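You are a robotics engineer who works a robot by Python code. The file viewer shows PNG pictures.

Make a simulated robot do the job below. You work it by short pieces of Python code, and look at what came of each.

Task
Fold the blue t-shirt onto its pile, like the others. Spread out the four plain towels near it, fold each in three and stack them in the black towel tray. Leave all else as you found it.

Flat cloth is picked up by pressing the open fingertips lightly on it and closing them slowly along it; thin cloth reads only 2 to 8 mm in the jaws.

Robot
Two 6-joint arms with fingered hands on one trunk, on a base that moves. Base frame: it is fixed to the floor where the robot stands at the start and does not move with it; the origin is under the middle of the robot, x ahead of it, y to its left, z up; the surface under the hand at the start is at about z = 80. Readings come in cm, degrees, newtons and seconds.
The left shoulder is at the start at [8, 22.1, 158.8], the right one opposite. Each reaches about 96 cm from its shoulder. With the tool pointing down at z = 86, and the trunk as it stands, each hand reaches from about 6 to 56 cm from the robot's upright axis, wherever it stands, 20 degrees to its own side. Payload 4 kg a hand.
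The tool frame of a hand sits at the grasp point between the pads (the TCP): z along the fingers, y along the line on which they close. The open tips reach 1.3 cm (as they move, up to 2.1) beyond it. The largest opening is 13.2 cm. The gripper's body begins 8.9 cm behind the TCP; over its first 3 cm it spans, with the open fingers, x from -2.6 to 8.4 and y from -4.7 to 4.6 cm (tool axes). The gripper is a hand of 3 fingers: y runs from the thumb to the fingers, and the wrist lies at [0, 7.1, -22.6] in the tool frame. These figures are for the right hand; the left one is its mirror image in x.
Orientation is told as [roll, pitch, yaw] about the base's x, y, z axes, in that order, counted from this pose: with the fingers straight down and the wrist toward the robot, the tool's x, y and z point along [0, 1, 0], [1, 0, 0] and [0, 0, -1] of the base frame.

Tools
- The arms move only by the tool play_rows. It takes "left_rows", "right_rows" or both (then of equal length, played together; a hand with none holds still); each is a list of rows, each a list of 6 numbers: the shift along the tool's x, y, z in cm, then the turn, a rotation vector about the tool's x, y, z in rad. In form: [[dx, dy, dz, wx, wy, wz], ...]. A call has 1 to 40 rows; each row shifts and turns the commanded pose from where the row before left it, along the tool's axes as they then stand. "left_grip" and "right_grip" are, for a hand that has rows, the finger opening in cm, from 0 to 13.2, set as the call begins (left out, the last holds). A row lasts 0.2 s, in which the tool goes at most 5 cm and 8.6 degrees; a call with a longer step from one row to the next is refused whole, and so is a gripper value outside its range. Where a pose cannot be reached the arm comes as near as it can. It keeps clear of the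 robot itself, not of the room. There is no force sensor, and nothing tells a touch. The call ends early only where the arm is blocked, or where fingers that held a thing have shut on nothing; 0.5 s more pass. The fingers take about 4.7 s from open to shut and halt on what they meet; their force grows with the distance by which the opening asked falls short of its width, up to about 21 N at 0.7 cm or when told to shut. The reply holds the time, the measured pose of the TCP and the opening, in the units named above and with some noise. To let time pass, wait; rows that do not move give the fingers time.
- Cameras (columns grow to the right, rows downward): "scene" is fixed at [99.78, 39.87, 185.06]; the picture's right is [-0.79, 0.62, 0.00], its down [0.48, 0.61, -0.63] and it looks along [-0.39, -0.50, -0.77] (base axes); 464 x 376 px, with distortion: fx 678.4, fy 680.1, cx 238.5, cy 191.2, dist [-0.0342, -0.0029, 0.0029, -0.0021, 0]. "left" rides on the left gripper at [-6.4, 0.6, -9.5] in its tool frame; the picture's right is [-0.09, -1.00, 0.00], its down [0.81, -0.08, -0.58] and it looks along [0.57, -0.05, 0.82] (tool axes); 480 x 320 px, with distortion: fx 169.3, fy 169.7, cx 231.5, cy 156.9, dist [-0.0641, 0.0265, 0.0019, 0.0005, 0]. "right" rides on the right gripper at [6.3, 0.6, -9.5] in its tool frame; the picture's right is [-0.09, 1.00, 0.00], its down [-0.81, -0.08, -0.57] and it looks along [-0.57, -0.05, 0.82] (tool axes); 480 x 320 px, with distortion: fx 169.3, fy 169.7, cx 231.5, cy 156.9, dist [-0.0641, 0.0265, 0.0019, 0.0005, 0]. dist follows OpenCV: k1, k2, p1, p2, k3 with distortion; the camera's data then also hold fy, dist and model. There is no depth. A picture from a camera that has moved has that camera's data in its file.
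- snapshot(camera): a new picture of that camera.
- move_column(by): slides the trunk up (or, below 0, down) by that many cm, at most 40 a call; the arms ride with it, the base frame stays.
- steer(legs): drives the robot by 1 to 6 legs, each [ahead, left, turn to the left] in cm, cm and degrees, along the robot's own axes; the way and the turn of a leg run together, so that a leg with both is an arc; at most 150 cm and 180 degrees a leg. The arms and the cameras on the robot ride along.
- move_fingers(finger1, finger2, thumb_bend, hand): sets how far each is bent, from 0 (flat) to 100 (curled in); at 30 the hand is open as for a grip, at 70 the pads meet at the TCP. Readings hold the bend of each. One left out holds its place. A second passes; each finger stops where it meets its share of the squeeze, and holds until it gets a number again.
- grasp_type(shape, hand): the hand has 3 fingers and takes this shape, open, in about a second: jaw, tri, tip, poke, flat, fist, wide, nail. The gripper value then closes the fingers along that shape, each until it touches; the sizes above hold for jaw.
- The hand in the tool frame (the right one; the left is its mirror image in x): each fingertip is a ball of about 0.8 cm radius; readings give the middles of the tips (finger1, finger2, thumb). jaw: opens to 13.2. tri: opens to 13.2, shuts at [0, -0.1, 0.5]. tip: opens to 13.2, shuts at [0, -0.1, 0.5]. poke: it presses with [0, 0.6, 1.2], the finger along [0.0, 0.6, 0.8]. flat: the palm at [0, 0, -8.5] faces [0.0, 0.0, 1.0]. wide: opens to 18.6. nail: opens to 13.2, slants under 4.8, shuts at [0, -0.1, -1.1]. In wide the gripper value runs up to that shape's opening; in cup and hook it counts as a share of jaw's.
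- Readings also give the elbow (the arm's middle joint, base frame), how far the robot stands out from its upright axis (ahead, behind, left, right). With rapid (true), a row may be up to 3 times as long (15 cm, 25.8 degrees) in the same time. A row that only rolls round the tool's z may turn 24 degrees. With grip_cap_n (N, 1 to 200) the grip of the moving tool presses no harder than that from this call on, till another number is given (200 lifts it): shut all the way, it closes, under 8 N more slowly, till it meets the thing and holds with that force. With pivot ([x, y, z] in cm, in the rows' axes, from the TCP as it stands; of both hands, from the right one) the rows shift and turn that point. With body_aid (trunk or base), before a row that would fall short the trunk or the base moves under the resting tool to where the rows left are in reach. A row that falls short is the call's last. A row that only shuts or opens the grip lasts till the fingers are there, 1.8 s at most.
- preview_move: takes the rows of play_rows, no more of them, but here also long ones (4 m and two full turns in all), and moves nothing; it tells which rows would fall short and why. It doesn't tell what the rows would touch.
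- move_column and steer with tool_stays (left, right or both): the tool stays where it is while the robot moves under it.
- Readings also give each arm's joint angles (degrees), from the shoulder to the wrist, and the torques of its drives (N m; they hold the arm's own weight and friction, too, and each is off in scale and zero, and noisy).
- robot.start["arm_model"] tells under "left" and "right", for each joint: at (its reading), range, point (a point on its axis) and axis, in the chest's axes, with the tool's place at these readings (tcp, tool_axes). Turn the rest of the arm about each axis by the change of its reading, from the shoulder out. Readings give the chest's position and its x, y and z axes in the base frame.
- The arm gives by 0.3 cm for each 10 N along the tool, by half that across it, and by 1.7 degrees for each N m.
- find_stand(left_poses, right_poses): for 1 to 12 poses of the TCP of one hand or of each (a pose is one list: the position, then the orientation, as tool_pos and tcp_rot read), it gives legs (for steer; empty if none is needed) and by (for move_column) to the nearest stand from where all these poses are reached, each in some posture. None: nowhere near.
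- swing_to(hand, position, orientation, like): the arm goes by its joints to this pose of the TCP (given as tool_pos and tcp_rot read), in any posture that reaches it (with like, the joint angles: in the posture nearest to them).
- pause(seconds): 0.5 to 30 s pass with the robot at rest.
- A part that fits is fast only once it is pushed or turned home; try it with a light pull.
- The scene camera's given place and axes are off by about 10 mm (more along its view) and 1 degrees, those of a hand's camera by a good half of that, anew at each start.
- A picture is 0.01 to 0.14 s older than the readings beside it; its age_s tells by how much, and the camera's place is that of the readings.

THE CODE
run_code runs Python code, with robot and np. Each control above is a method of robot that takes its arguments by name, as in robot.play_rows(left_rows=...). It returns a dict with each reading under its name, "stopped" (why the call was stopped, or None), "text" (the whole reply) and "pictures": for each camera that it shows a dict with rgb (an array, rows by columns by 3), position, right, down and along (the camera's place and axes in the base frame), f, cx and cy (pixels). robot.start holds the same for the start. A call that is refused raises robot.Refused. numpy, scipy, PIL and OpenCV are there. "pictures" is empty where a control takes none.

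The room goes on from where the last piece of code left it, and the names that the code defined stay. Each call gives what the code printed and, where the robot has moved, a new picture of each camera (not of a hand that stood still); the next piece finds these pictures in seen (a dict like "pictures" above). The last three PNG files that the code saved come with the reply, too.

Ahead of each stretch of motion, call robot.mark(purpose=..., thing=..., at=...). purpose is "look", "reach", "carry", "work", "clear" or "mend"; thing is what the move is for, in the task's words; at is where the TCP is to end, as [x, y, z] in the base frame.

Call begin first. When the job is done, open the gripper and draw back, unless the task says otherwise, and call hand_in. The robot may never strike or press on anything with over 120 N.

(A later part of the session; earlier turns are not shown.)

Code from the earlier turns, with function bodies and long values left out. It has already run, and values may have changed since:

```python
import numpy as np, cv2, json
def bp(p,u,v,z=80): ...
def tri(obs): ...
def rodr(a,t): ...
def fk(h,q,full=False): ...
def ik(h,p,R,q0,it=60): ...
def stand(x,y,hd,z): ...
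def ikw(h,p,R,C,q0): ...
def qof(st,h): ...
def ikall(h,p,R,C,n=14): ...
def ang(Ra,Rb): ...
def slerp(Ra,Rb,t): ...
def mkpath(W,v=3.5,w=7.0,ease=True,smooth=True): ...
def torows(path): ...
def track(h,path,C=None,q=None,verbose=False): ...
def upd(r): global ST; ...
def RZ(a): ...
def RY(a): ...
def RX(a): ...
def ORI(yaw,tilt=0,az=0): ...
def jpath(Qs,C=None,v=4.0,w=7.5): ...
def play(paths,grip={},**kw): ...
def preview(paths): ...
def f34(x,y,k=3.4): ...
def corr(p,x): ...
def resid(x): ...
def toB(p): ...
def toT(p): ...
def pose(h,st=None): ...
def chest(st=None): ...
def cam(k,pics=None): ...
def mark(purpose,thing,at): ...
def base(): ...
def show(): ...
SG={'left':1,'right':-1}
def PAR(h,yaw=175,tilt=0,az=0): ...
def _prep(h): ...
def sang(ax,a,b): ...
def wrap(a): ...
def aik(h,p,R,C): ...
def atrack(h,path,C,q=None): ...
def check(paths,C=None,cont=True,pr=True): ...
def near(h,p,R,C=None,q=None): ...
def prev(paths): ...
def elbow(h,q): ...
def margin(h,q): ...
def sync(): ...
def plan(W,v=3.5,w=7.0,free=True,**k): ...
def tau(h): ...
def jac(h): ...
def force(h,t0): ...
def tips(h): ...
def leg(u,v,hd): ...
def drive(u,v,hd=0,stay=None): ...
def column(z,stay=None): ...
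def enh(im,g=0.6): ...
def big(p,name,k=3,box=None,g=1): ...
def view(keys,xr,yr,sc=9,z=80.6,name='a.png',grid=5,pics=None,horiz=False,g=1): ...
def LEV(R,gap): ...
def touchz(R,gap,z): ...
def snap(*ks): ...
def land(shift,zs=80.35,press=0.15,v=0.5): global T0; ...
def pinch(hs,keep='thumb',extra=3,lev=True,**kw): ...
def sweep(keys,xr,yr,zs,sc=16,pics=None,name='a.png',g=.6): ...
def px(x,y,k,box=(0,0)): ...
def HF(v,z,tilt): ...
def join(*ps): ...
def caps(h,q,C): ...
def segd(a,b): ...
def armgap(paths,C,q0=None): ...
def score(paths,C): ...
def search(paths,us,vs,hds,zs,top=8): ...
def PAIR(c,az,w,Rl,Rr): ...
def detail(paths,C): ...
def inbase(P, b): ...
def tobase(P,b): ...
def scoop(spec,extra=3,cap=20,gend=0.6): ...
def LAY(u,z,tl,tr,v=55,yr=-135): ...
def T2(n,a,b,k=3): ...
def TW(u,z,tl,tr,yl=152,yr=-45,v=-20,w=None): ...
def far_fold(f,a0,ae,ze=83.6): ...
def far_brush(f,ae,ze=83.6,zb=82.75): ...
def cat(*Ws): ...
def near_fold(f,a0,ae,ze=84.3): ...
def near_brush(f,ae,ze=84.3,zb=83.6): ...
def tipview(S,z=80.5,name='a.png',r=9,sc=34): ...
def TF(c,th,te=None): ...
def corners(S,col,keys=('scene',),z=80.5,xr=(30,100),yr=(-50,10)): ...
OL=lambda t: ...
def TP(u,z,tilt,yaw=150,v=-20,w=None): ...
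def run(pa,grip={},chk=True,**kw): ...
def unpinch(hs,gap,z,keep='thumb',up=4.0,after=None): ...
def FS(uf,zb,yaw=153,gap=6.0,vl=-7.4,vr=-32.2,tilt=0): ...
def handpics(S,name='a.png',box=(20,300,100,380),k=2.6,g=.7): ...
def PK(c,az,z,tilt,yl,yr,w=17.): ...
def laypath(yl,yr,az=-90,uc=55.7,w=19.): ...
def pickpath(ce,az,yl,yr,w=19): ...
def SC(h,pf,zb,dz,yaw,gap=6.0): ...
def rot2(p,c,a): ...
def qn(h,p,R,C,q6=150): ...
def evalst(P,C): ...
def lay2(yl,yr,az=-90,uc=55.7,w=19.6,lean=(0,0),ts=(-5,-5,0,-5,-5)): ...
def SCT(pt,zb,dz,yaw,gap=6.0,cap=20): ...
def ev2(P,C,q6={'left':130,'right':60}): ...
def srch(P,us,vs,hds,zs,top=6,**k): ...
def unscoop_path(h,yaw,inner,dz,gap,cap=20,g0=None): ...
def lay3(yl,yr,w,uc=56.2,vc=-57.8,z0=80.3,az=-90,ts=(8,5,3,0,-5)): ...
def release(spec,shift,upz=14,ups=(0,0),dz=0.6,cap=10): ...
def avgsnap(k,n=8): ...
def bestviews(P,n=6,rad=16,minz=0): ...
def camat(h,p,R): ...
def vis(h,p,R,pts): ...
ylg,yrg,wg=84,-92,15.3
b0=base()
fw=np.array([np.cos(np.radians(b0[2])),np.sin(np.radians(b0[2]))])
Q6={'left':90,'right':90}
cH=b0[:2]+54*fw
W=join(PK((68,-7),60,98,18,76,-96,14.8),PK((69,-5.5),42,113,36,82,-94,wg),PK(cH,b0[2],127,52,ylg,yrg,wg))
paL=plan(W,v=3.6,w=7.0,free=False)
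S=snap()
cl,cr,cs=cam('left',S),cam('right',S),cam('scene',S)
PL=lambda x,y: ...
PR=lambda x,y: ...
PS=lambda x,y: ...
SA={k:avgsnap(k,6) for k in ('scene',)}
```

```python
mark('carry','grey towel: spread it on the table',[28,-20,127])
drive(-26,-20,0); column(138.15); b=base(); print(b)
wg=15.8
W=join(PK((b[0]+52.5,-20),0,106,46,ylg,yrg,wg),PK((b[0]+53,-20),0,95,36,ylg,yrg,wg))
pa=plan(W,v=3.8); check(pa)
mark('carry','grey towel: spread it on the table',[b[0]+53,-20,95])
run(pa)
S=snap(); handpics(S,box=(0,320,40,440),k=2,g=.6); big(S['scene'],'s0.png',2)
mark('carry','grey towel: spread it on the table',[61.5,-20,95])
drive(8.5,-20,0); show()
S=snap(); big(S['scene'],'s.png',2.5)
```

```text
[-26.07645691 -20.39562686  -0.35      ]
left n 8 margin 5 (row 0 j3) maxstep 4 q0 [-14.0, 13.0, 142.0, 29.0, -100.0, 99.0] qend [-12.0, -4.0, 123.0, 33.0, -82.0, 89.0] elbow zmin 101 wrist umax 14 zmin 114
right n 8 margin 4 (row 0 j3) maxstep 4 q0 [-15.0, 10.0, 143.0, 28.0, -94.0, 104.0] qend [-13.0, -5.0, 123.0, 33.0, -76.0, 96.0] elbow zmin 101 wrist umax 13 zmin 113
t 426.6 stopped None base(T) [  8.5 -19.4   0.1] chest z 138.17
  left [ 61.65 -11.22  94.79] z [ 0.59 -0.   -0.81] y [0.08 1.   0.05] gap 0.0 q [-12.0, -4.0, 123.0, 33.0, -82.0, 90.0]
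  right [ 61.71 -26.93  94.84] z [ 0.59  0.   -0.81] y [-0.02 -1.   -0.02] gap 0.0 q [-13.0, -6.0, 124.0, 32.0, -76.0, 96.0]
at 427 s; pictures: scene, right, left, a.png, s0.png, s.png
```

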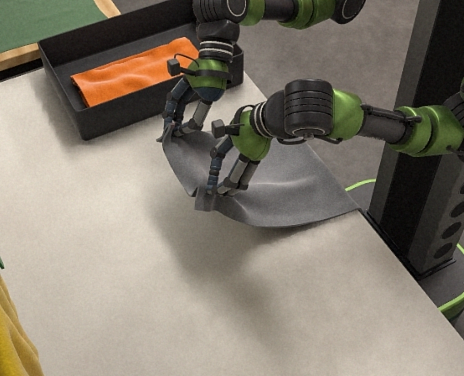

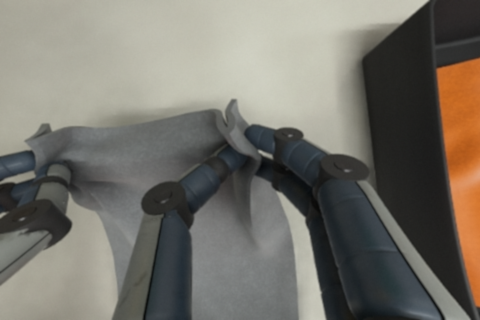

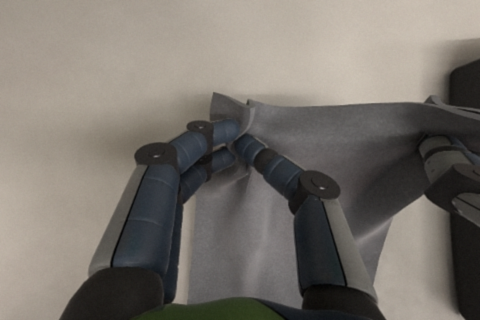

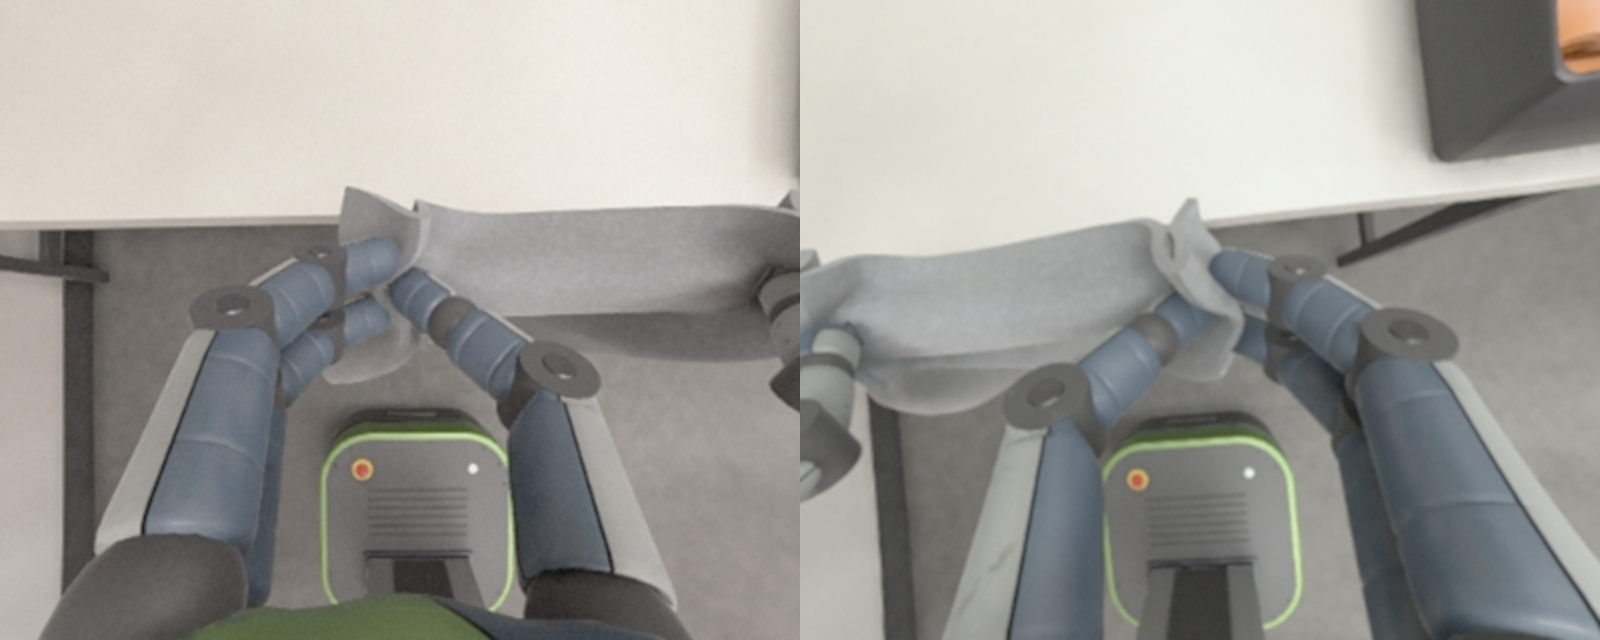

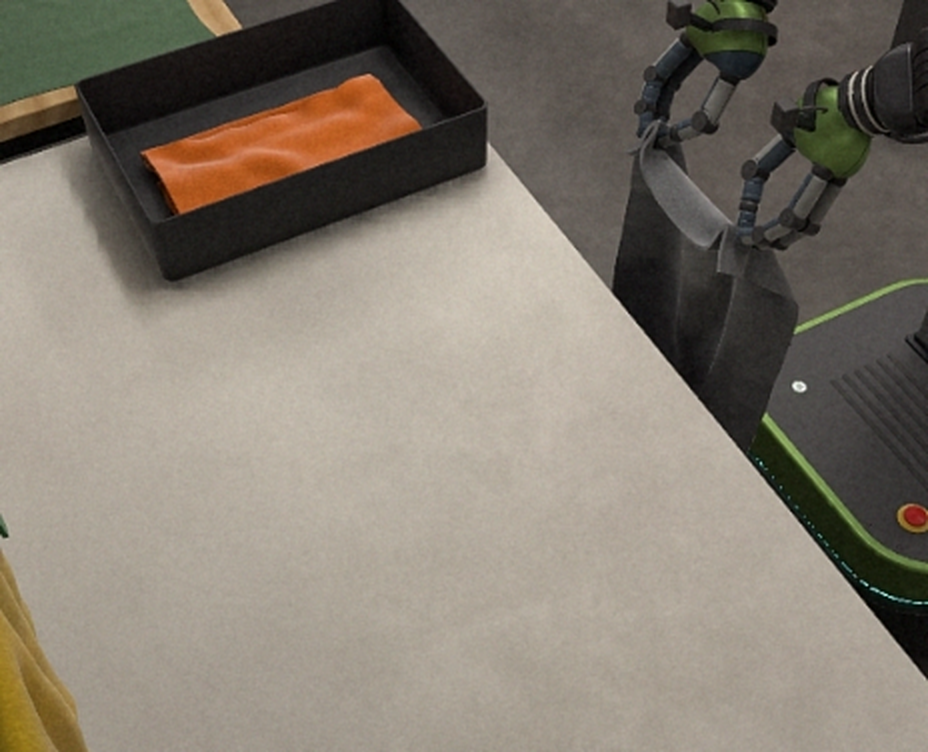

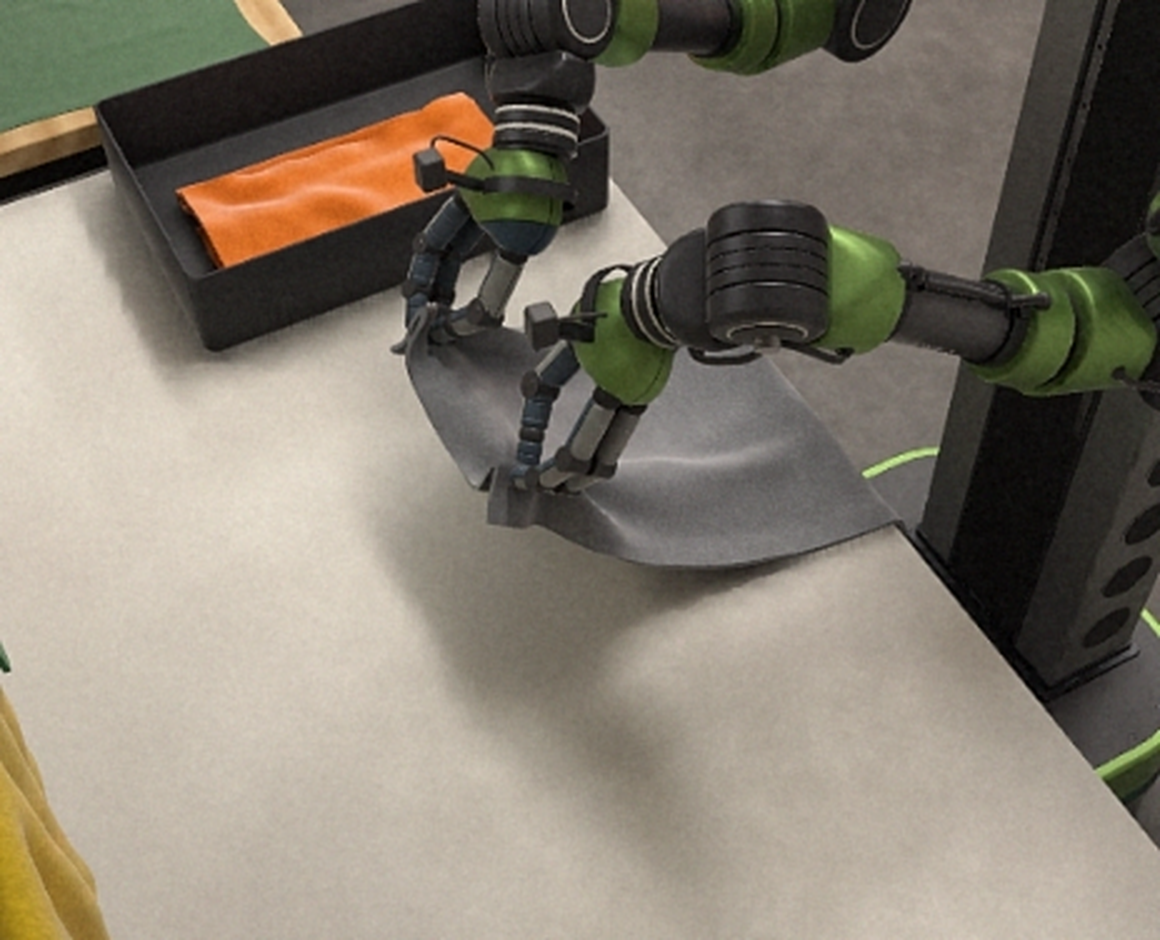

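```python
vc=-19.3
W=join(PK((71,vc),0,89.5,25,86,-90,wg),PK((79,vc),0,86.6,16,88,-90,wg),PK((82.6,vc),0,85.6,13,88,-90,wg))
pa=plan(W,v=[3,2.5,1.8]); check(pa)
mark('carry','grey towel: spread it on the table',[82.6,vc,85.6])
run(pa)
S=snap(); handpics(S,box=(0,320,40,440),k=2,g=.6); big(S['scene'],'s.png',2.5)
view(['scene'],(30,92),(-42,4),sc=16,z=80.5,pics=S,name='b.png',g=.7)
```

```text
left n 12 margin 24 (row 0 j3) maxstep 8 q0 [-12.0, -4.0, 123.0, 33.0, -82.0, 89.0] qend [-7.0, 41.0, 49.0, 40.0, -76.0, 84.0] elbow zmin 100 wrist umax 78 zmin 108
right n 12 margin 24 (row 0 j3) maxstep 8 q0 [-13.0, -5.0, 123.0, 33.0, -76.0, 95.0] qend [-7.0, 40.0, 50.0, 40.0, -75.0, 87.0] elbow zmin 101 wrist umax 78 zmin 108
at 430 s; pictures: scene, right, left, a.png, s.png, b.png
```

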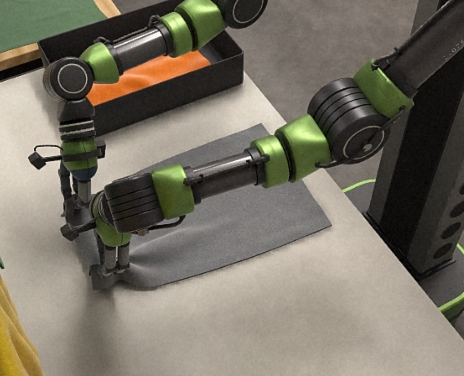

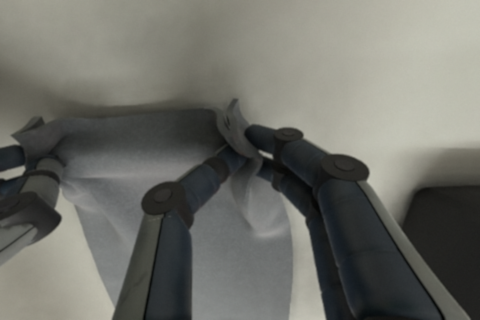

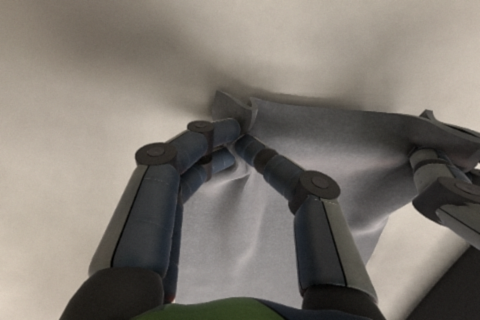

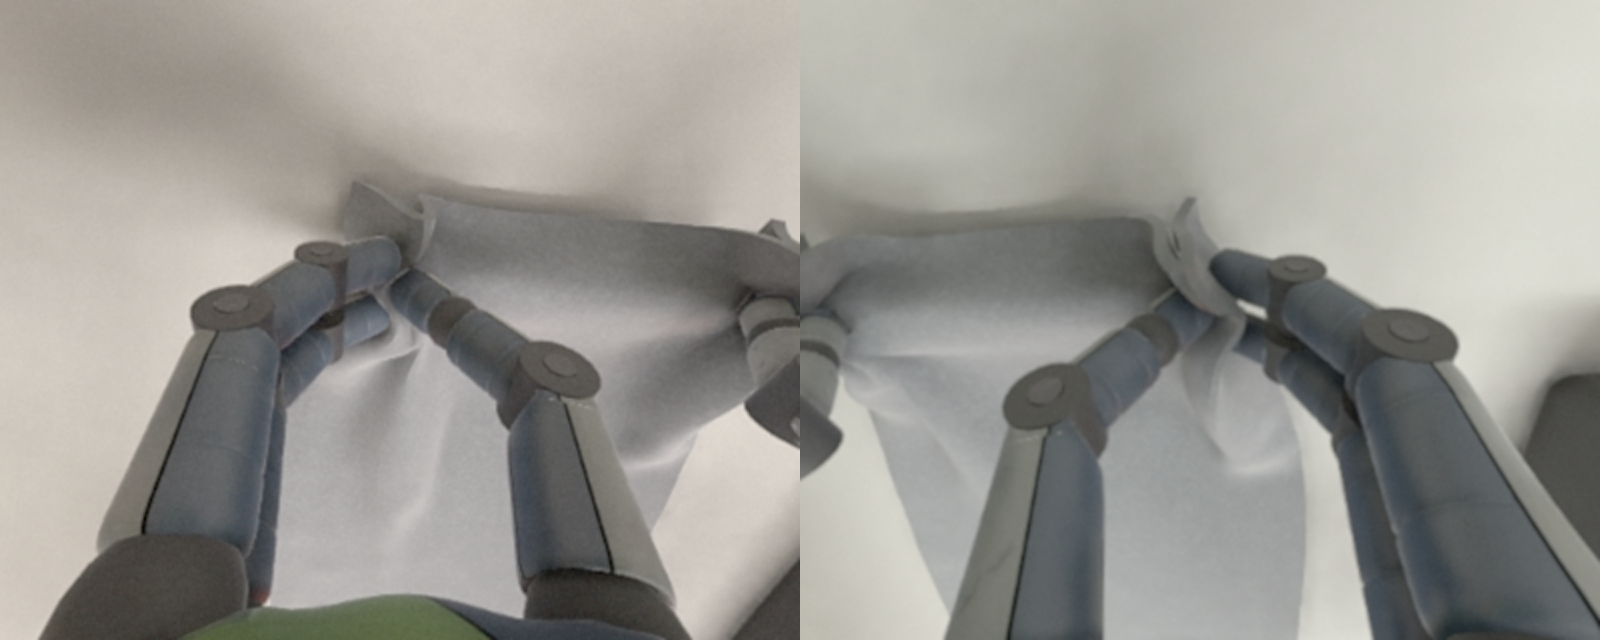

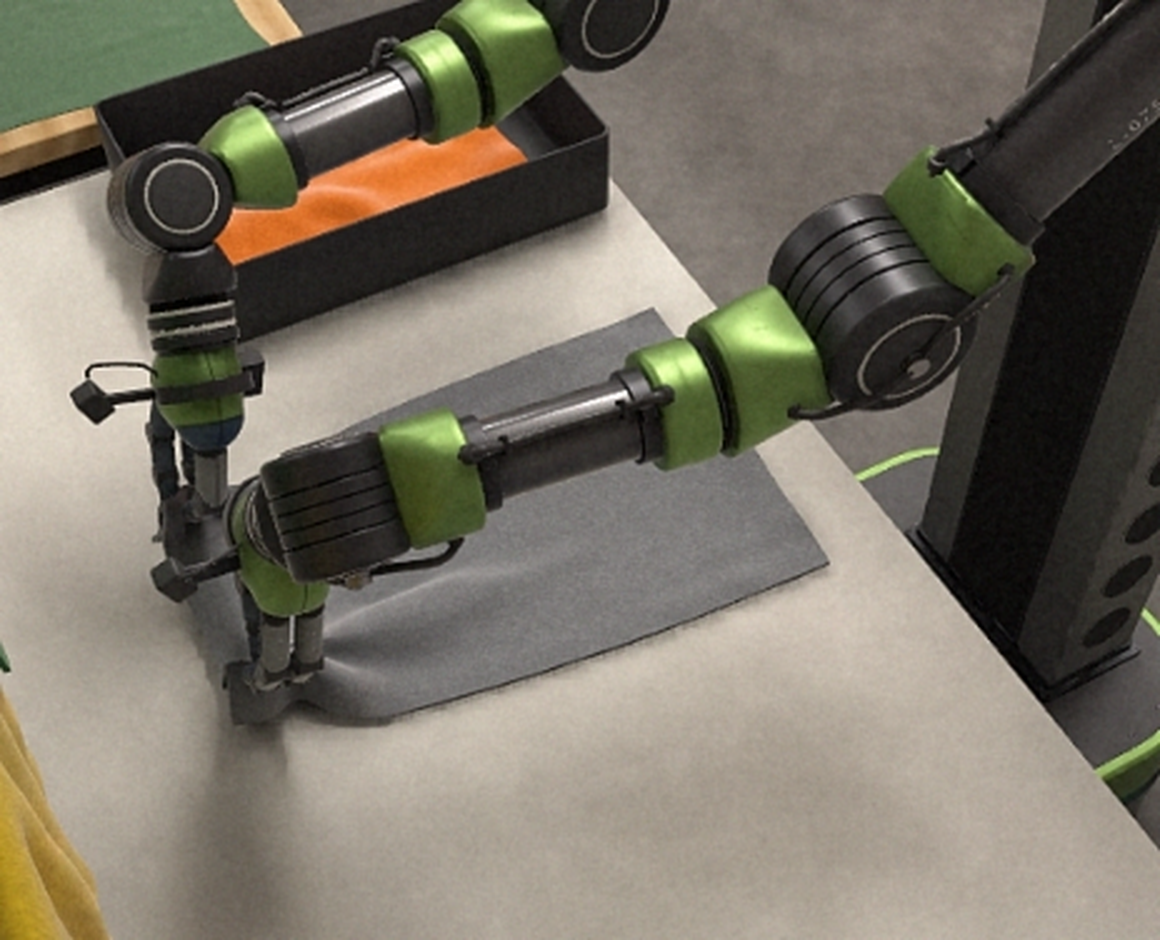

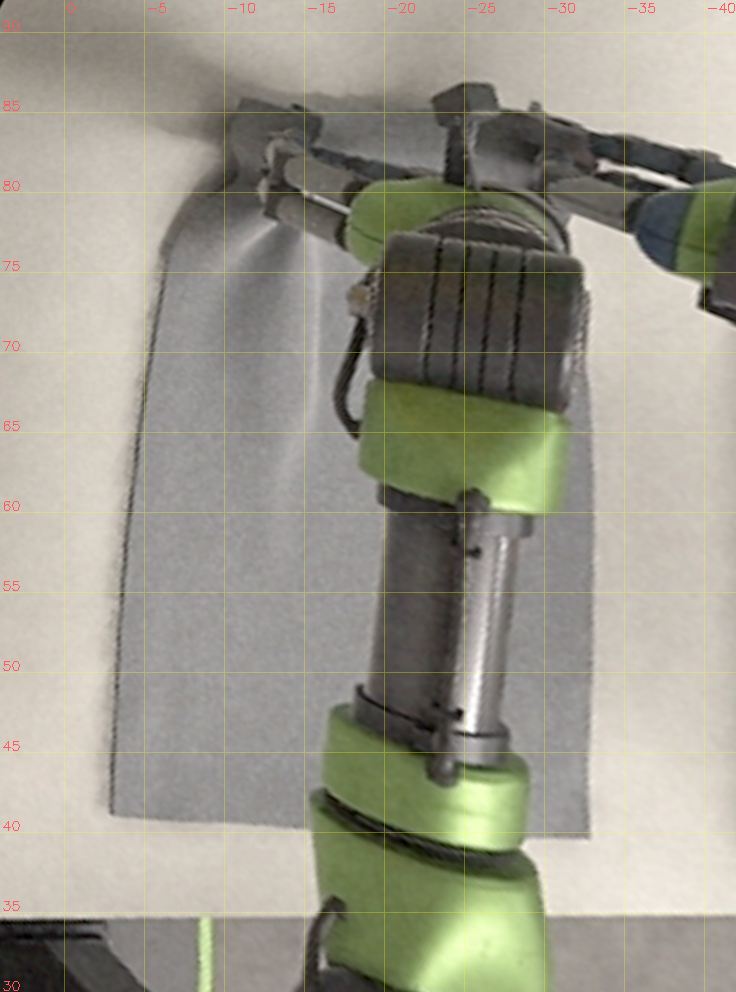

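```python
def side_release(u,vc,w,tilt,gap=5.0,zb=80.55,yl=90,yr=-90):
    P0=PK((u,vc),0,0,tilt,yl,yr,w); n=int(np.ceil(gap/0.56))+1; out={}
    for h in SG:
        p,R=P0[h]; p=p.copy(); p[2]=touchz(R,0,zb); d=R[:,1].copy(); d[2]=0; d/=np.linalg.norm(d)
        out[h]=[(p+d*min(gap,max(0,0.56*(i-0.3)))/2,R) for i in range(n+1)]
    return out
SR=side_release(83.3,vc,wg,13)
W=cat(join(PK((83.3,vc),0,83.8,13,89,-90,wg)),{h:[SR[h][0]] for h in SG})
pa=plan(W,v=[1.2,0.8],free=False); check(pa); check(SR,cont=False)
mark('carry','grey towel: lay its far edge down',[83.3,vc,82.2])
T0={h:tau(h) for h in SG}
run(pa)
up=mkpath({h:[SR[h][-1],(SR[h][-1][0]+[0,SG[h]*0.6,1.2],SR[h][-1][1]),(SR[h][-1][0]+[-3,SG[h]*1.0,6.5],ORI(SG[h]*102,10,0))] for h in SG},2.2,7)
pa={h:SR[h]+up[h][1:] for h in SG}
mark('clear','grey towel',pa['left'][-1][0]*.5+pa['right'][-1][0]*.5)
run(pa,{'left':5.0,'right':5.0})
S=snap(); handpics(S,box=(0,320,40,440),k=2,g=.6); big(S['scene'],'s.png',2.5)
view(['left','right'],(62,92),(-38,0),sc=18,z=80.5,pics=S,name='b.png',g=.7,horiz=True)
```

```text
left n 6 margin 16 (row 6 j3) maxstep 4 q0 [-7.0, 41.0, 47.0, 40.0, -76.0, 84.0] qend [-7.0, 45.0, 34.0, 42.0, -68.0, 79.0] elbow zmin 112 wrist umax 78 zmin 104
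right n 6 margin 17 (row 6 j3) maxstep 4 q0 [-7.0, 40.0, 49.0, 40.0, -75.0, 86.0] qend [-7.0, 44.0, 35.0, 42.0, -68.0, 80.0] elbow zmin 112 wrist umax 78 zmin 104
left n 10 margin 16 (row 0 j3) maxstep 0 q0 [-7.0, 45.0, 34.0, 42.0, -68.0, 79.0] qend [-4.0, 44.0, 36.0, 42.0, -70.0, 78.0] elbow zmin 114 wrist umax 78 zmin 104
right n 10 margin 17 (row 0 j3) maxstep 0 q0 [-7.0, 44.0, 35.0, 42.0, -68.0, 80.0] qend [-4.0, 43.0, 37.0, 42.0, -70.0, 78.0] elbow zmin 114 wrist umax 78 zmin 104
at 436 s; pictures: scene, right, left, a.png, s.png, b.png
```

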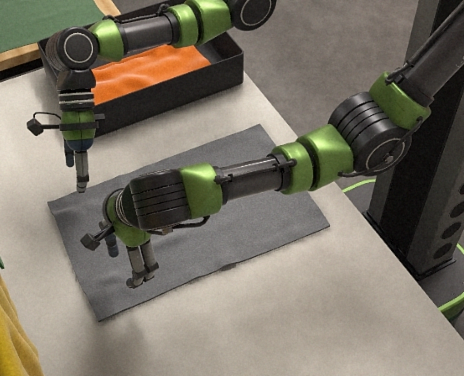

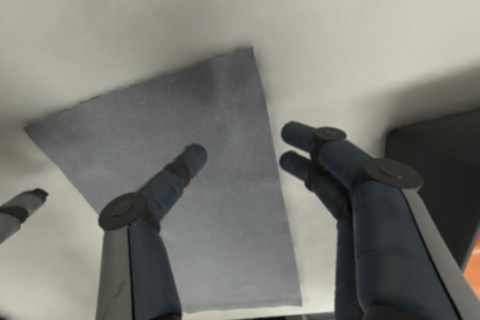

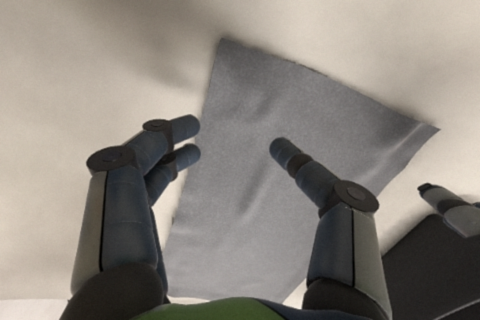

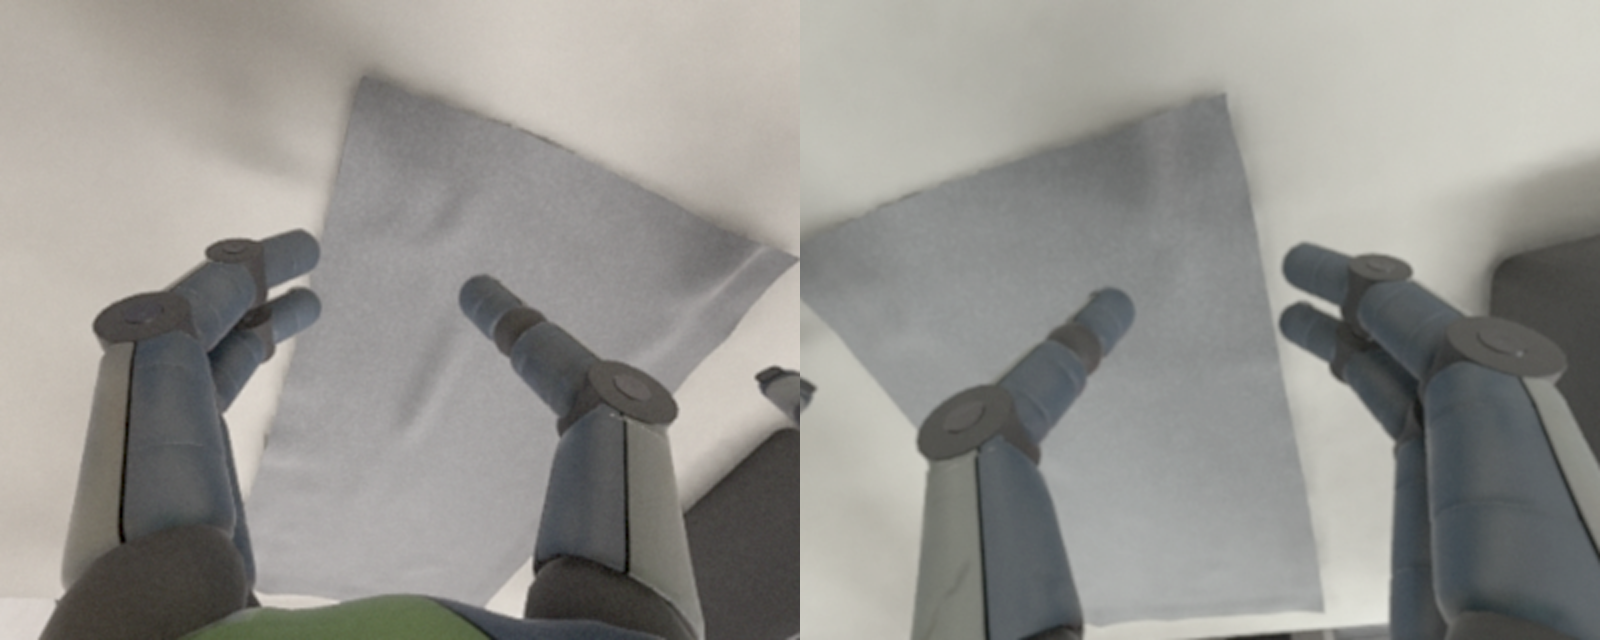

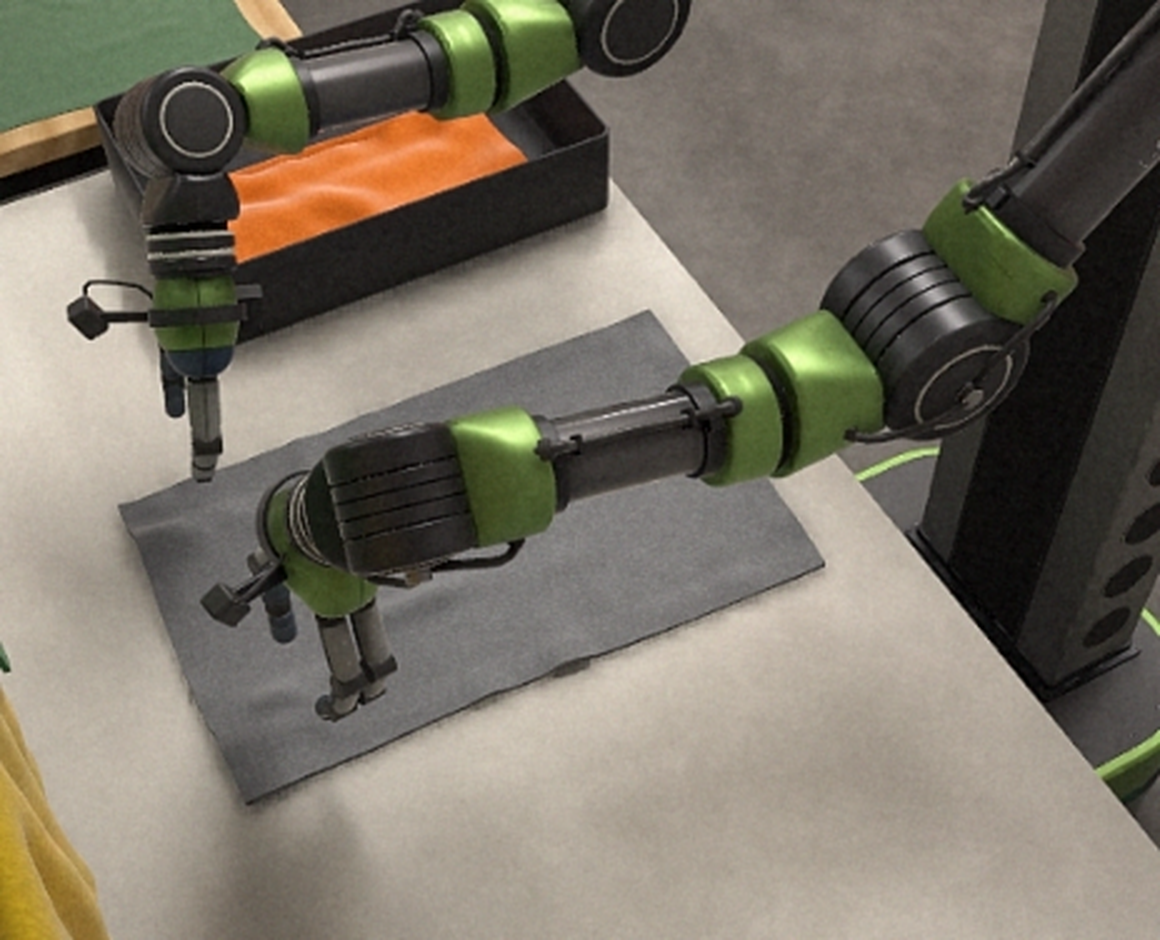

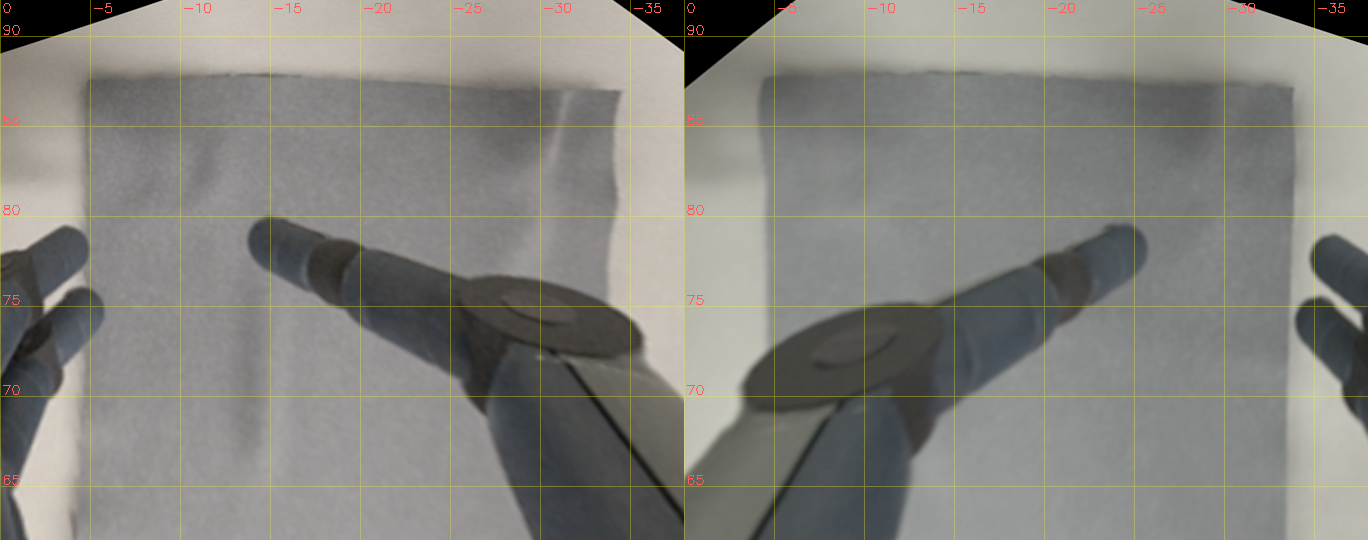

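```python
cs=cam('scene',S)
NL=bp(cs,*px(825,565,2.5),z=80.4); NR=bp(cs,*px(650,311,2.5),z=80.5); FL=bp(cs,*px(249,802,2.5),z=80.4); FR=bp(cs,*px(119,506,2.5),z=80.5)
print(NL.round(1),NR.round(1),FL.round(1),FR.round(1))
def frame(NL,NR,FL,FR):
    c=(NL+NR)[:2]/2; m=(FL+FR)[:2]/2; th=np.degrees(np.arctan2(*(m-c)[::-1])); e=(NL-NR)[:2]; te=np.degrees(np.arctan2(-e[0],e[1]))
    print('c',c.round(2),'th',round(th,1),'te',round(te,1),'L',np.linalg.norm(m-c).round(1),'w',np.linalg.norm(e).round(1)); return c,th,te
c0,th,te=frame(NL,NR,FL,FR)
f=TF(c0,th,te)
W=join(f(22,89.5,4,128,11.3),f(6.5,87,0,143,11.2),f(4.2,84.3,0,144,11.2))
pa=plan(W,v=[4.5,4,2],w=8); check(pa)
mark('reach','grey towel near corners',[c0[0]+4.2,c0[1],81.6])
run(pa)
S=snap('left','right'); tipview(S,r=9)
```

```text
[41.5 -2.9 80.4] [ 40.  -32.5  80.5] [87.1 -4.9 80.4] [ 86.9 -33.8  80.5]
c [ 40.75 -17.73] th -2.0 te -2.7 L 46.3 w 29.6
left n 12 margin 12 (row 9 j2) maxstep 10 q0 [-4.0, 34.0, 65.0, 38.0, -79.0, 101.0] qend [-13.0, -22.0, 126.0, 16.0, -68.0, 155.0] elbow zmin 100 wrist umax 75 zmin 107
right n 12 margin 8 (row 12 j6) maxstep 10 q0 [-4.0, 33.0, 66.0, 38.0, -79.0, 102.0] qend [-21.0, -22.0, 127.0, 11.0, -66.0, 164.0] elbow zmin 101 wrist umax 75 zmin 107
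at 439 s; pictures: scene, right, left, a.png
```

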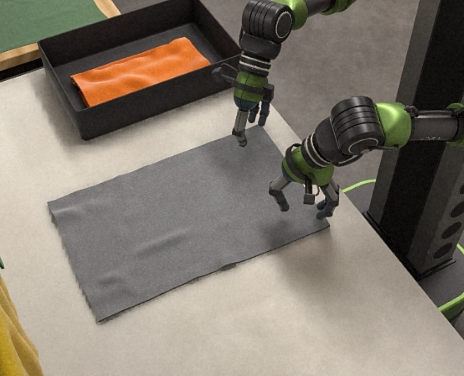

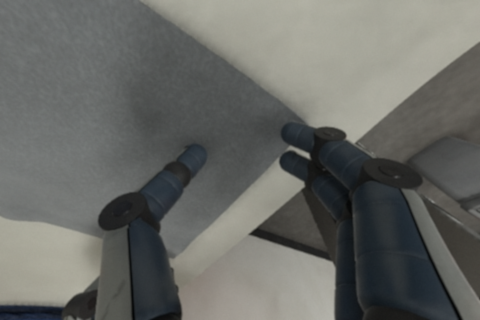

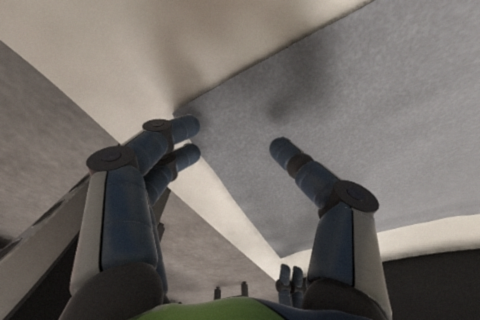

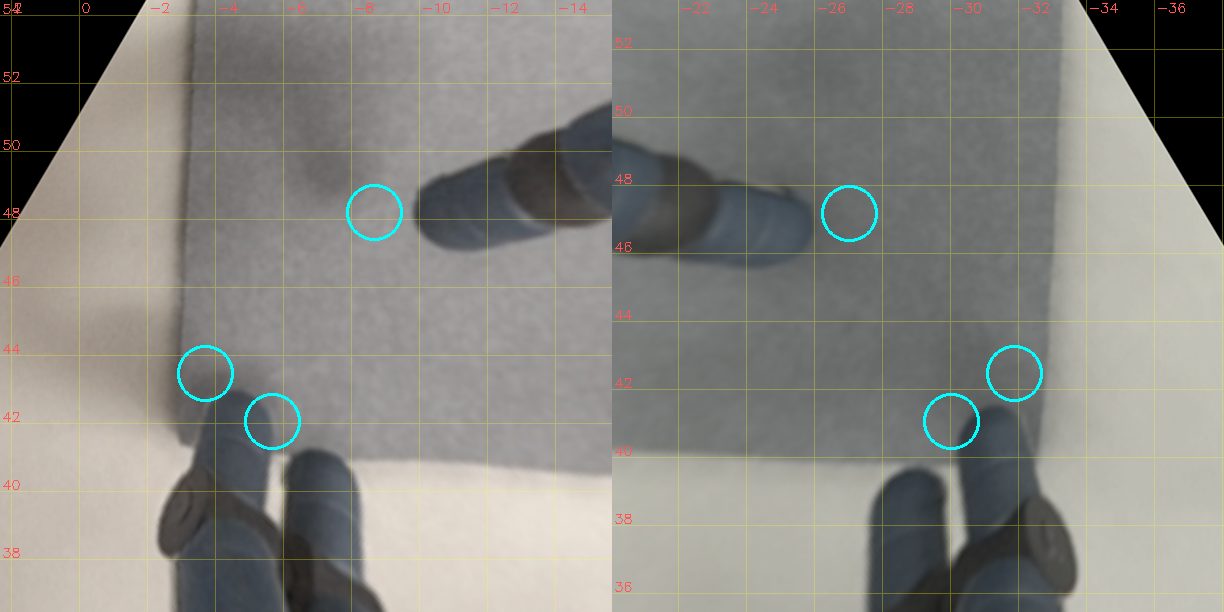

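```python
land({'left':(0,-0.15),'right':(-0.2,0.1)},zs=80.5,press=0.25)
mark('work','grey towel: pinch the near corners',[c0[0]+6.3,c0[1],81.7])
pinch(['left','right'],keep='thumb')
bb=9.6
W=join(f(8.0,85.3,-3,145,bb),f(11,87.8,-8,147,bb),f(14.6,88.6,-15,150,bb))
pa=plan(W,v=[1.8,2.3,2.3],free=False); check(pa)
mark('work','grey towel: fold the near third over',[c0[0]+14.6,c0[1],88.6])
run(pa)
S=snap(); handpics(S,box=(20,300,60,420),k=2.2,g=.6); big(S['scene'],'s.png',2.5)
```

```text
left cmd [45.46 -6.82 81.57] meas [45.53 -6.84 81.74] F [-1.   1.5  3.7] tips z [81.21 81.2  81.25]
right cmd [ 44.24 -28.97  81.58] meas [ 44.29 -28.96  81.74] F [ 0.6 -0.2  3. ] tips z [81.22 81.25 81.4 ]
left gap 0.0 bend [70.0, 70.0, 70.0] pos [47.43 -8.26 81.81] F [-3.   1.7  5.1]
right gap 0.0 bend [70.0, 69.0, 70.0] pos [ 46.17 -27.56  81.83] F [-0.8 -1.2  2.9]
left n 8 margin 5 (row 8 j6) maxstep 5 q0 [-15.0, -18.0, 119.0, 15.0, -64.0, 156.0] qend [-12.0, 6.0, 109.0, 14.0, -90.0, 167.0] elbow zmin 101 wrist umax 56 zmin 104
right n 8 margin 2 (row 8 j6) maxstep 5 q0 [-22.0, -19.0, 120.0, 10.0, -62.0, 165.0] qend [-14.0, 5.0, 110.0, 14.0, -89.0, 170.0] elbow zmin 101 wrist umax 55 zmin 104
at 447 s; pictures: scene, right, left, a.png, s.png
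```

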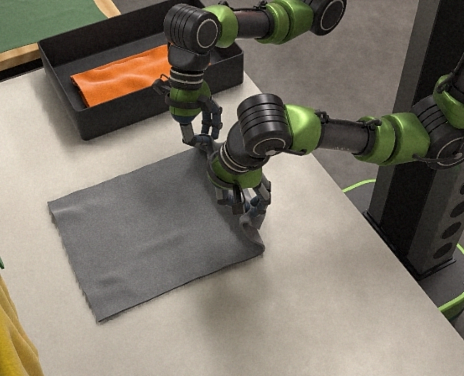

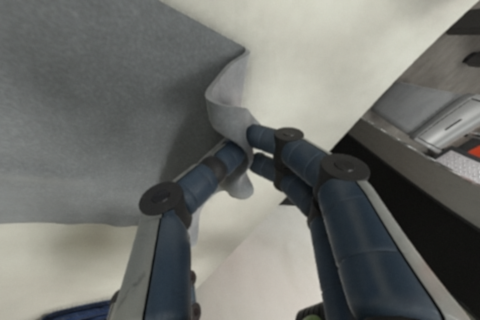

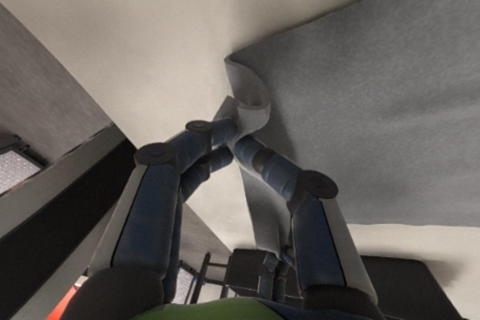

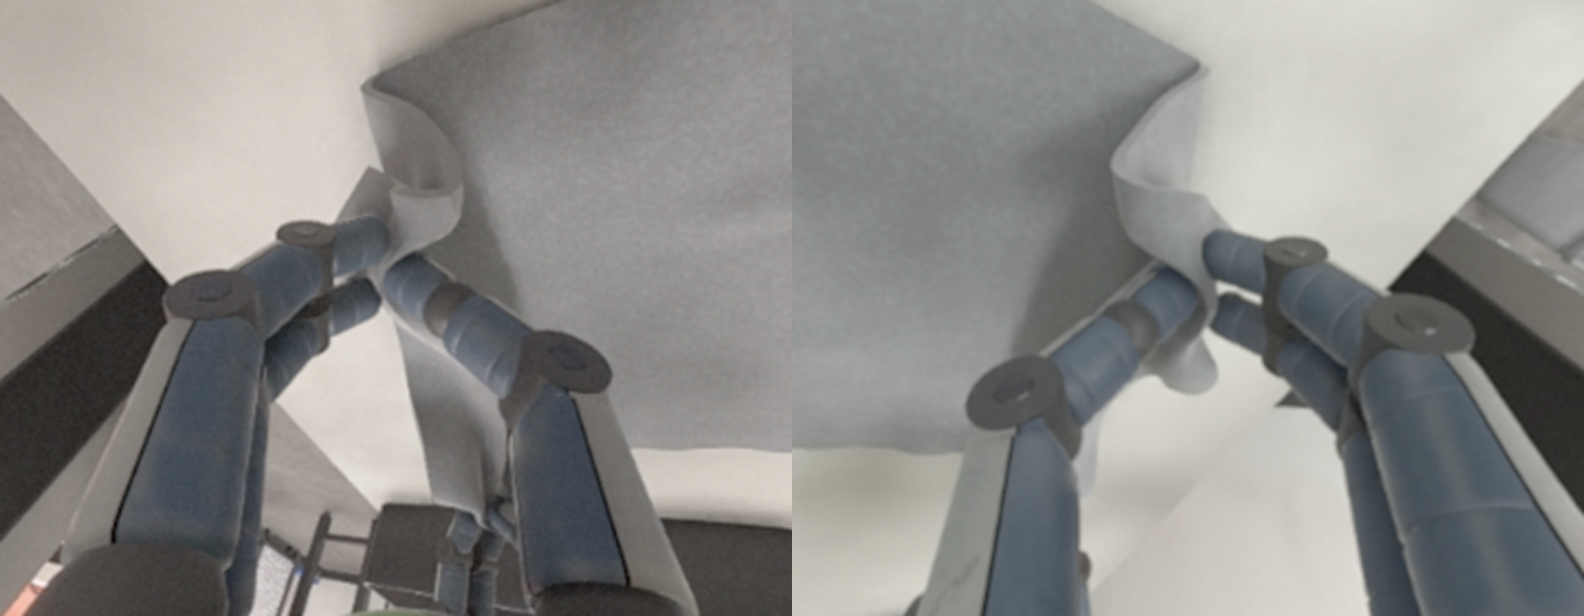

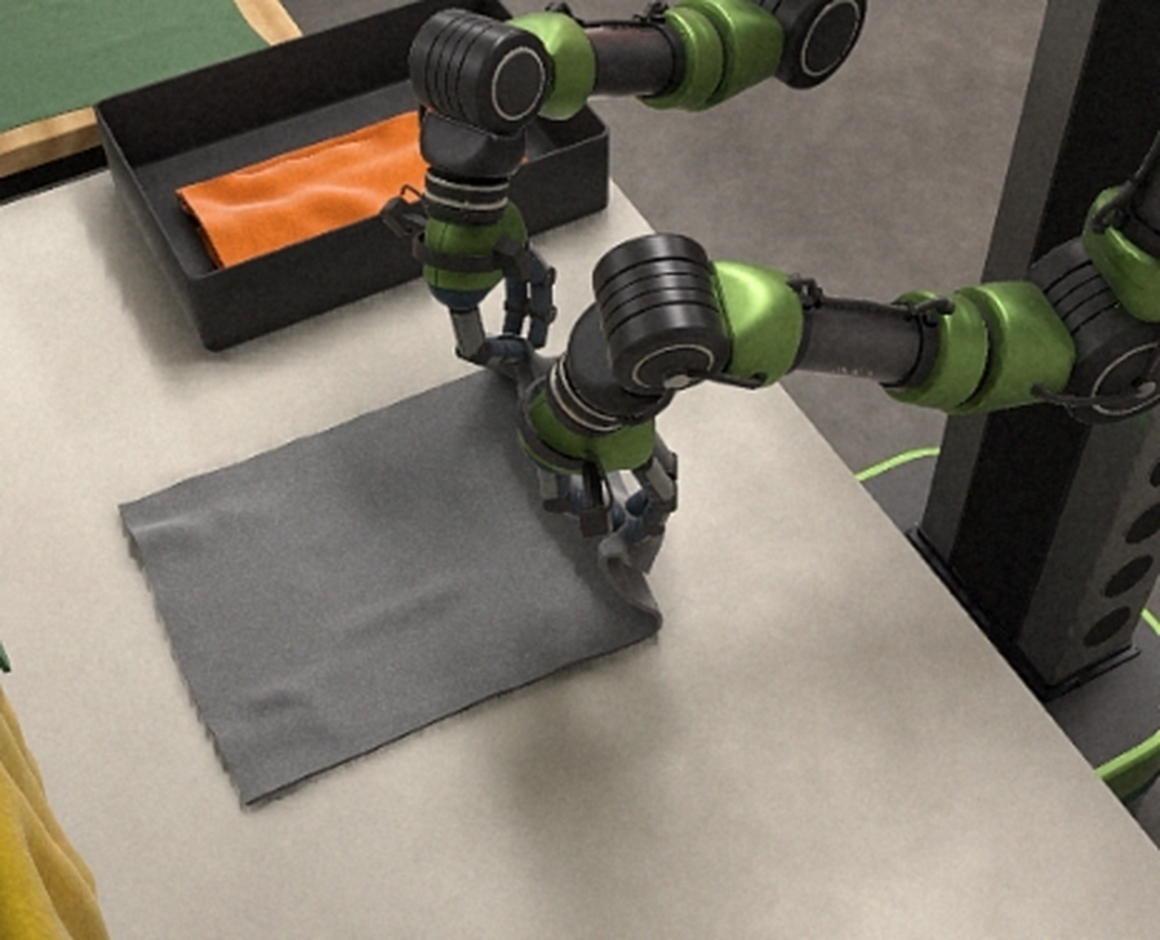

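```python
ae=22.2
W=join(f(19.2,86.9,-26,151,bb),f(ae,83.5,-36,152,bb))
pa=plan(W,v=[2.3,1.8],free=False); check(pa)
mark('work','grey towel: fold the near third over',[c0[0]+ae,c0[1],83.5])
run(pa)
S=snap(); handpics(S,box=(0,300,60,420),k=2.2,g=.6)
view(['scene'],(45,92),(-42,4),sc=18,z=81,pics=S,name='b.png',g=.7)
for h in SG: print(tips(h).round(1))
```

```text
left n 7 margin 4 (row 3 j6) maxstep 8 q0 [-12.0, 6.0, 109.0, 14.0, -91.0, 167.0] qend [-9.0, 29.0, 64.0, 16.0, -90.0, 167.0] elbow zmin 101 wrist umax 72 zmin 105
right n 7 margin 2 (row 0 j6) maxstep 8 q0 [-14.0, 5.0, 110.0, 13.0, -90.0, 170.0] qend [-10.0, 27.0, 67.0, 18.0, -90.0, 169.0] elbow zmin 101 wrist umax 71 zmin 105
[[63.2 -7.6 83.1]
 [62.1 -9.7 83.8]
 [63.8 -9.2 82.8]]
[[ 61.9 -29.6  83.3]
 [ 60.9 -27.6  84. ]
 [ 62.9 -27.8  82.8]]
at 449 s; pictures: scene, right, left, a.png, b.png
```

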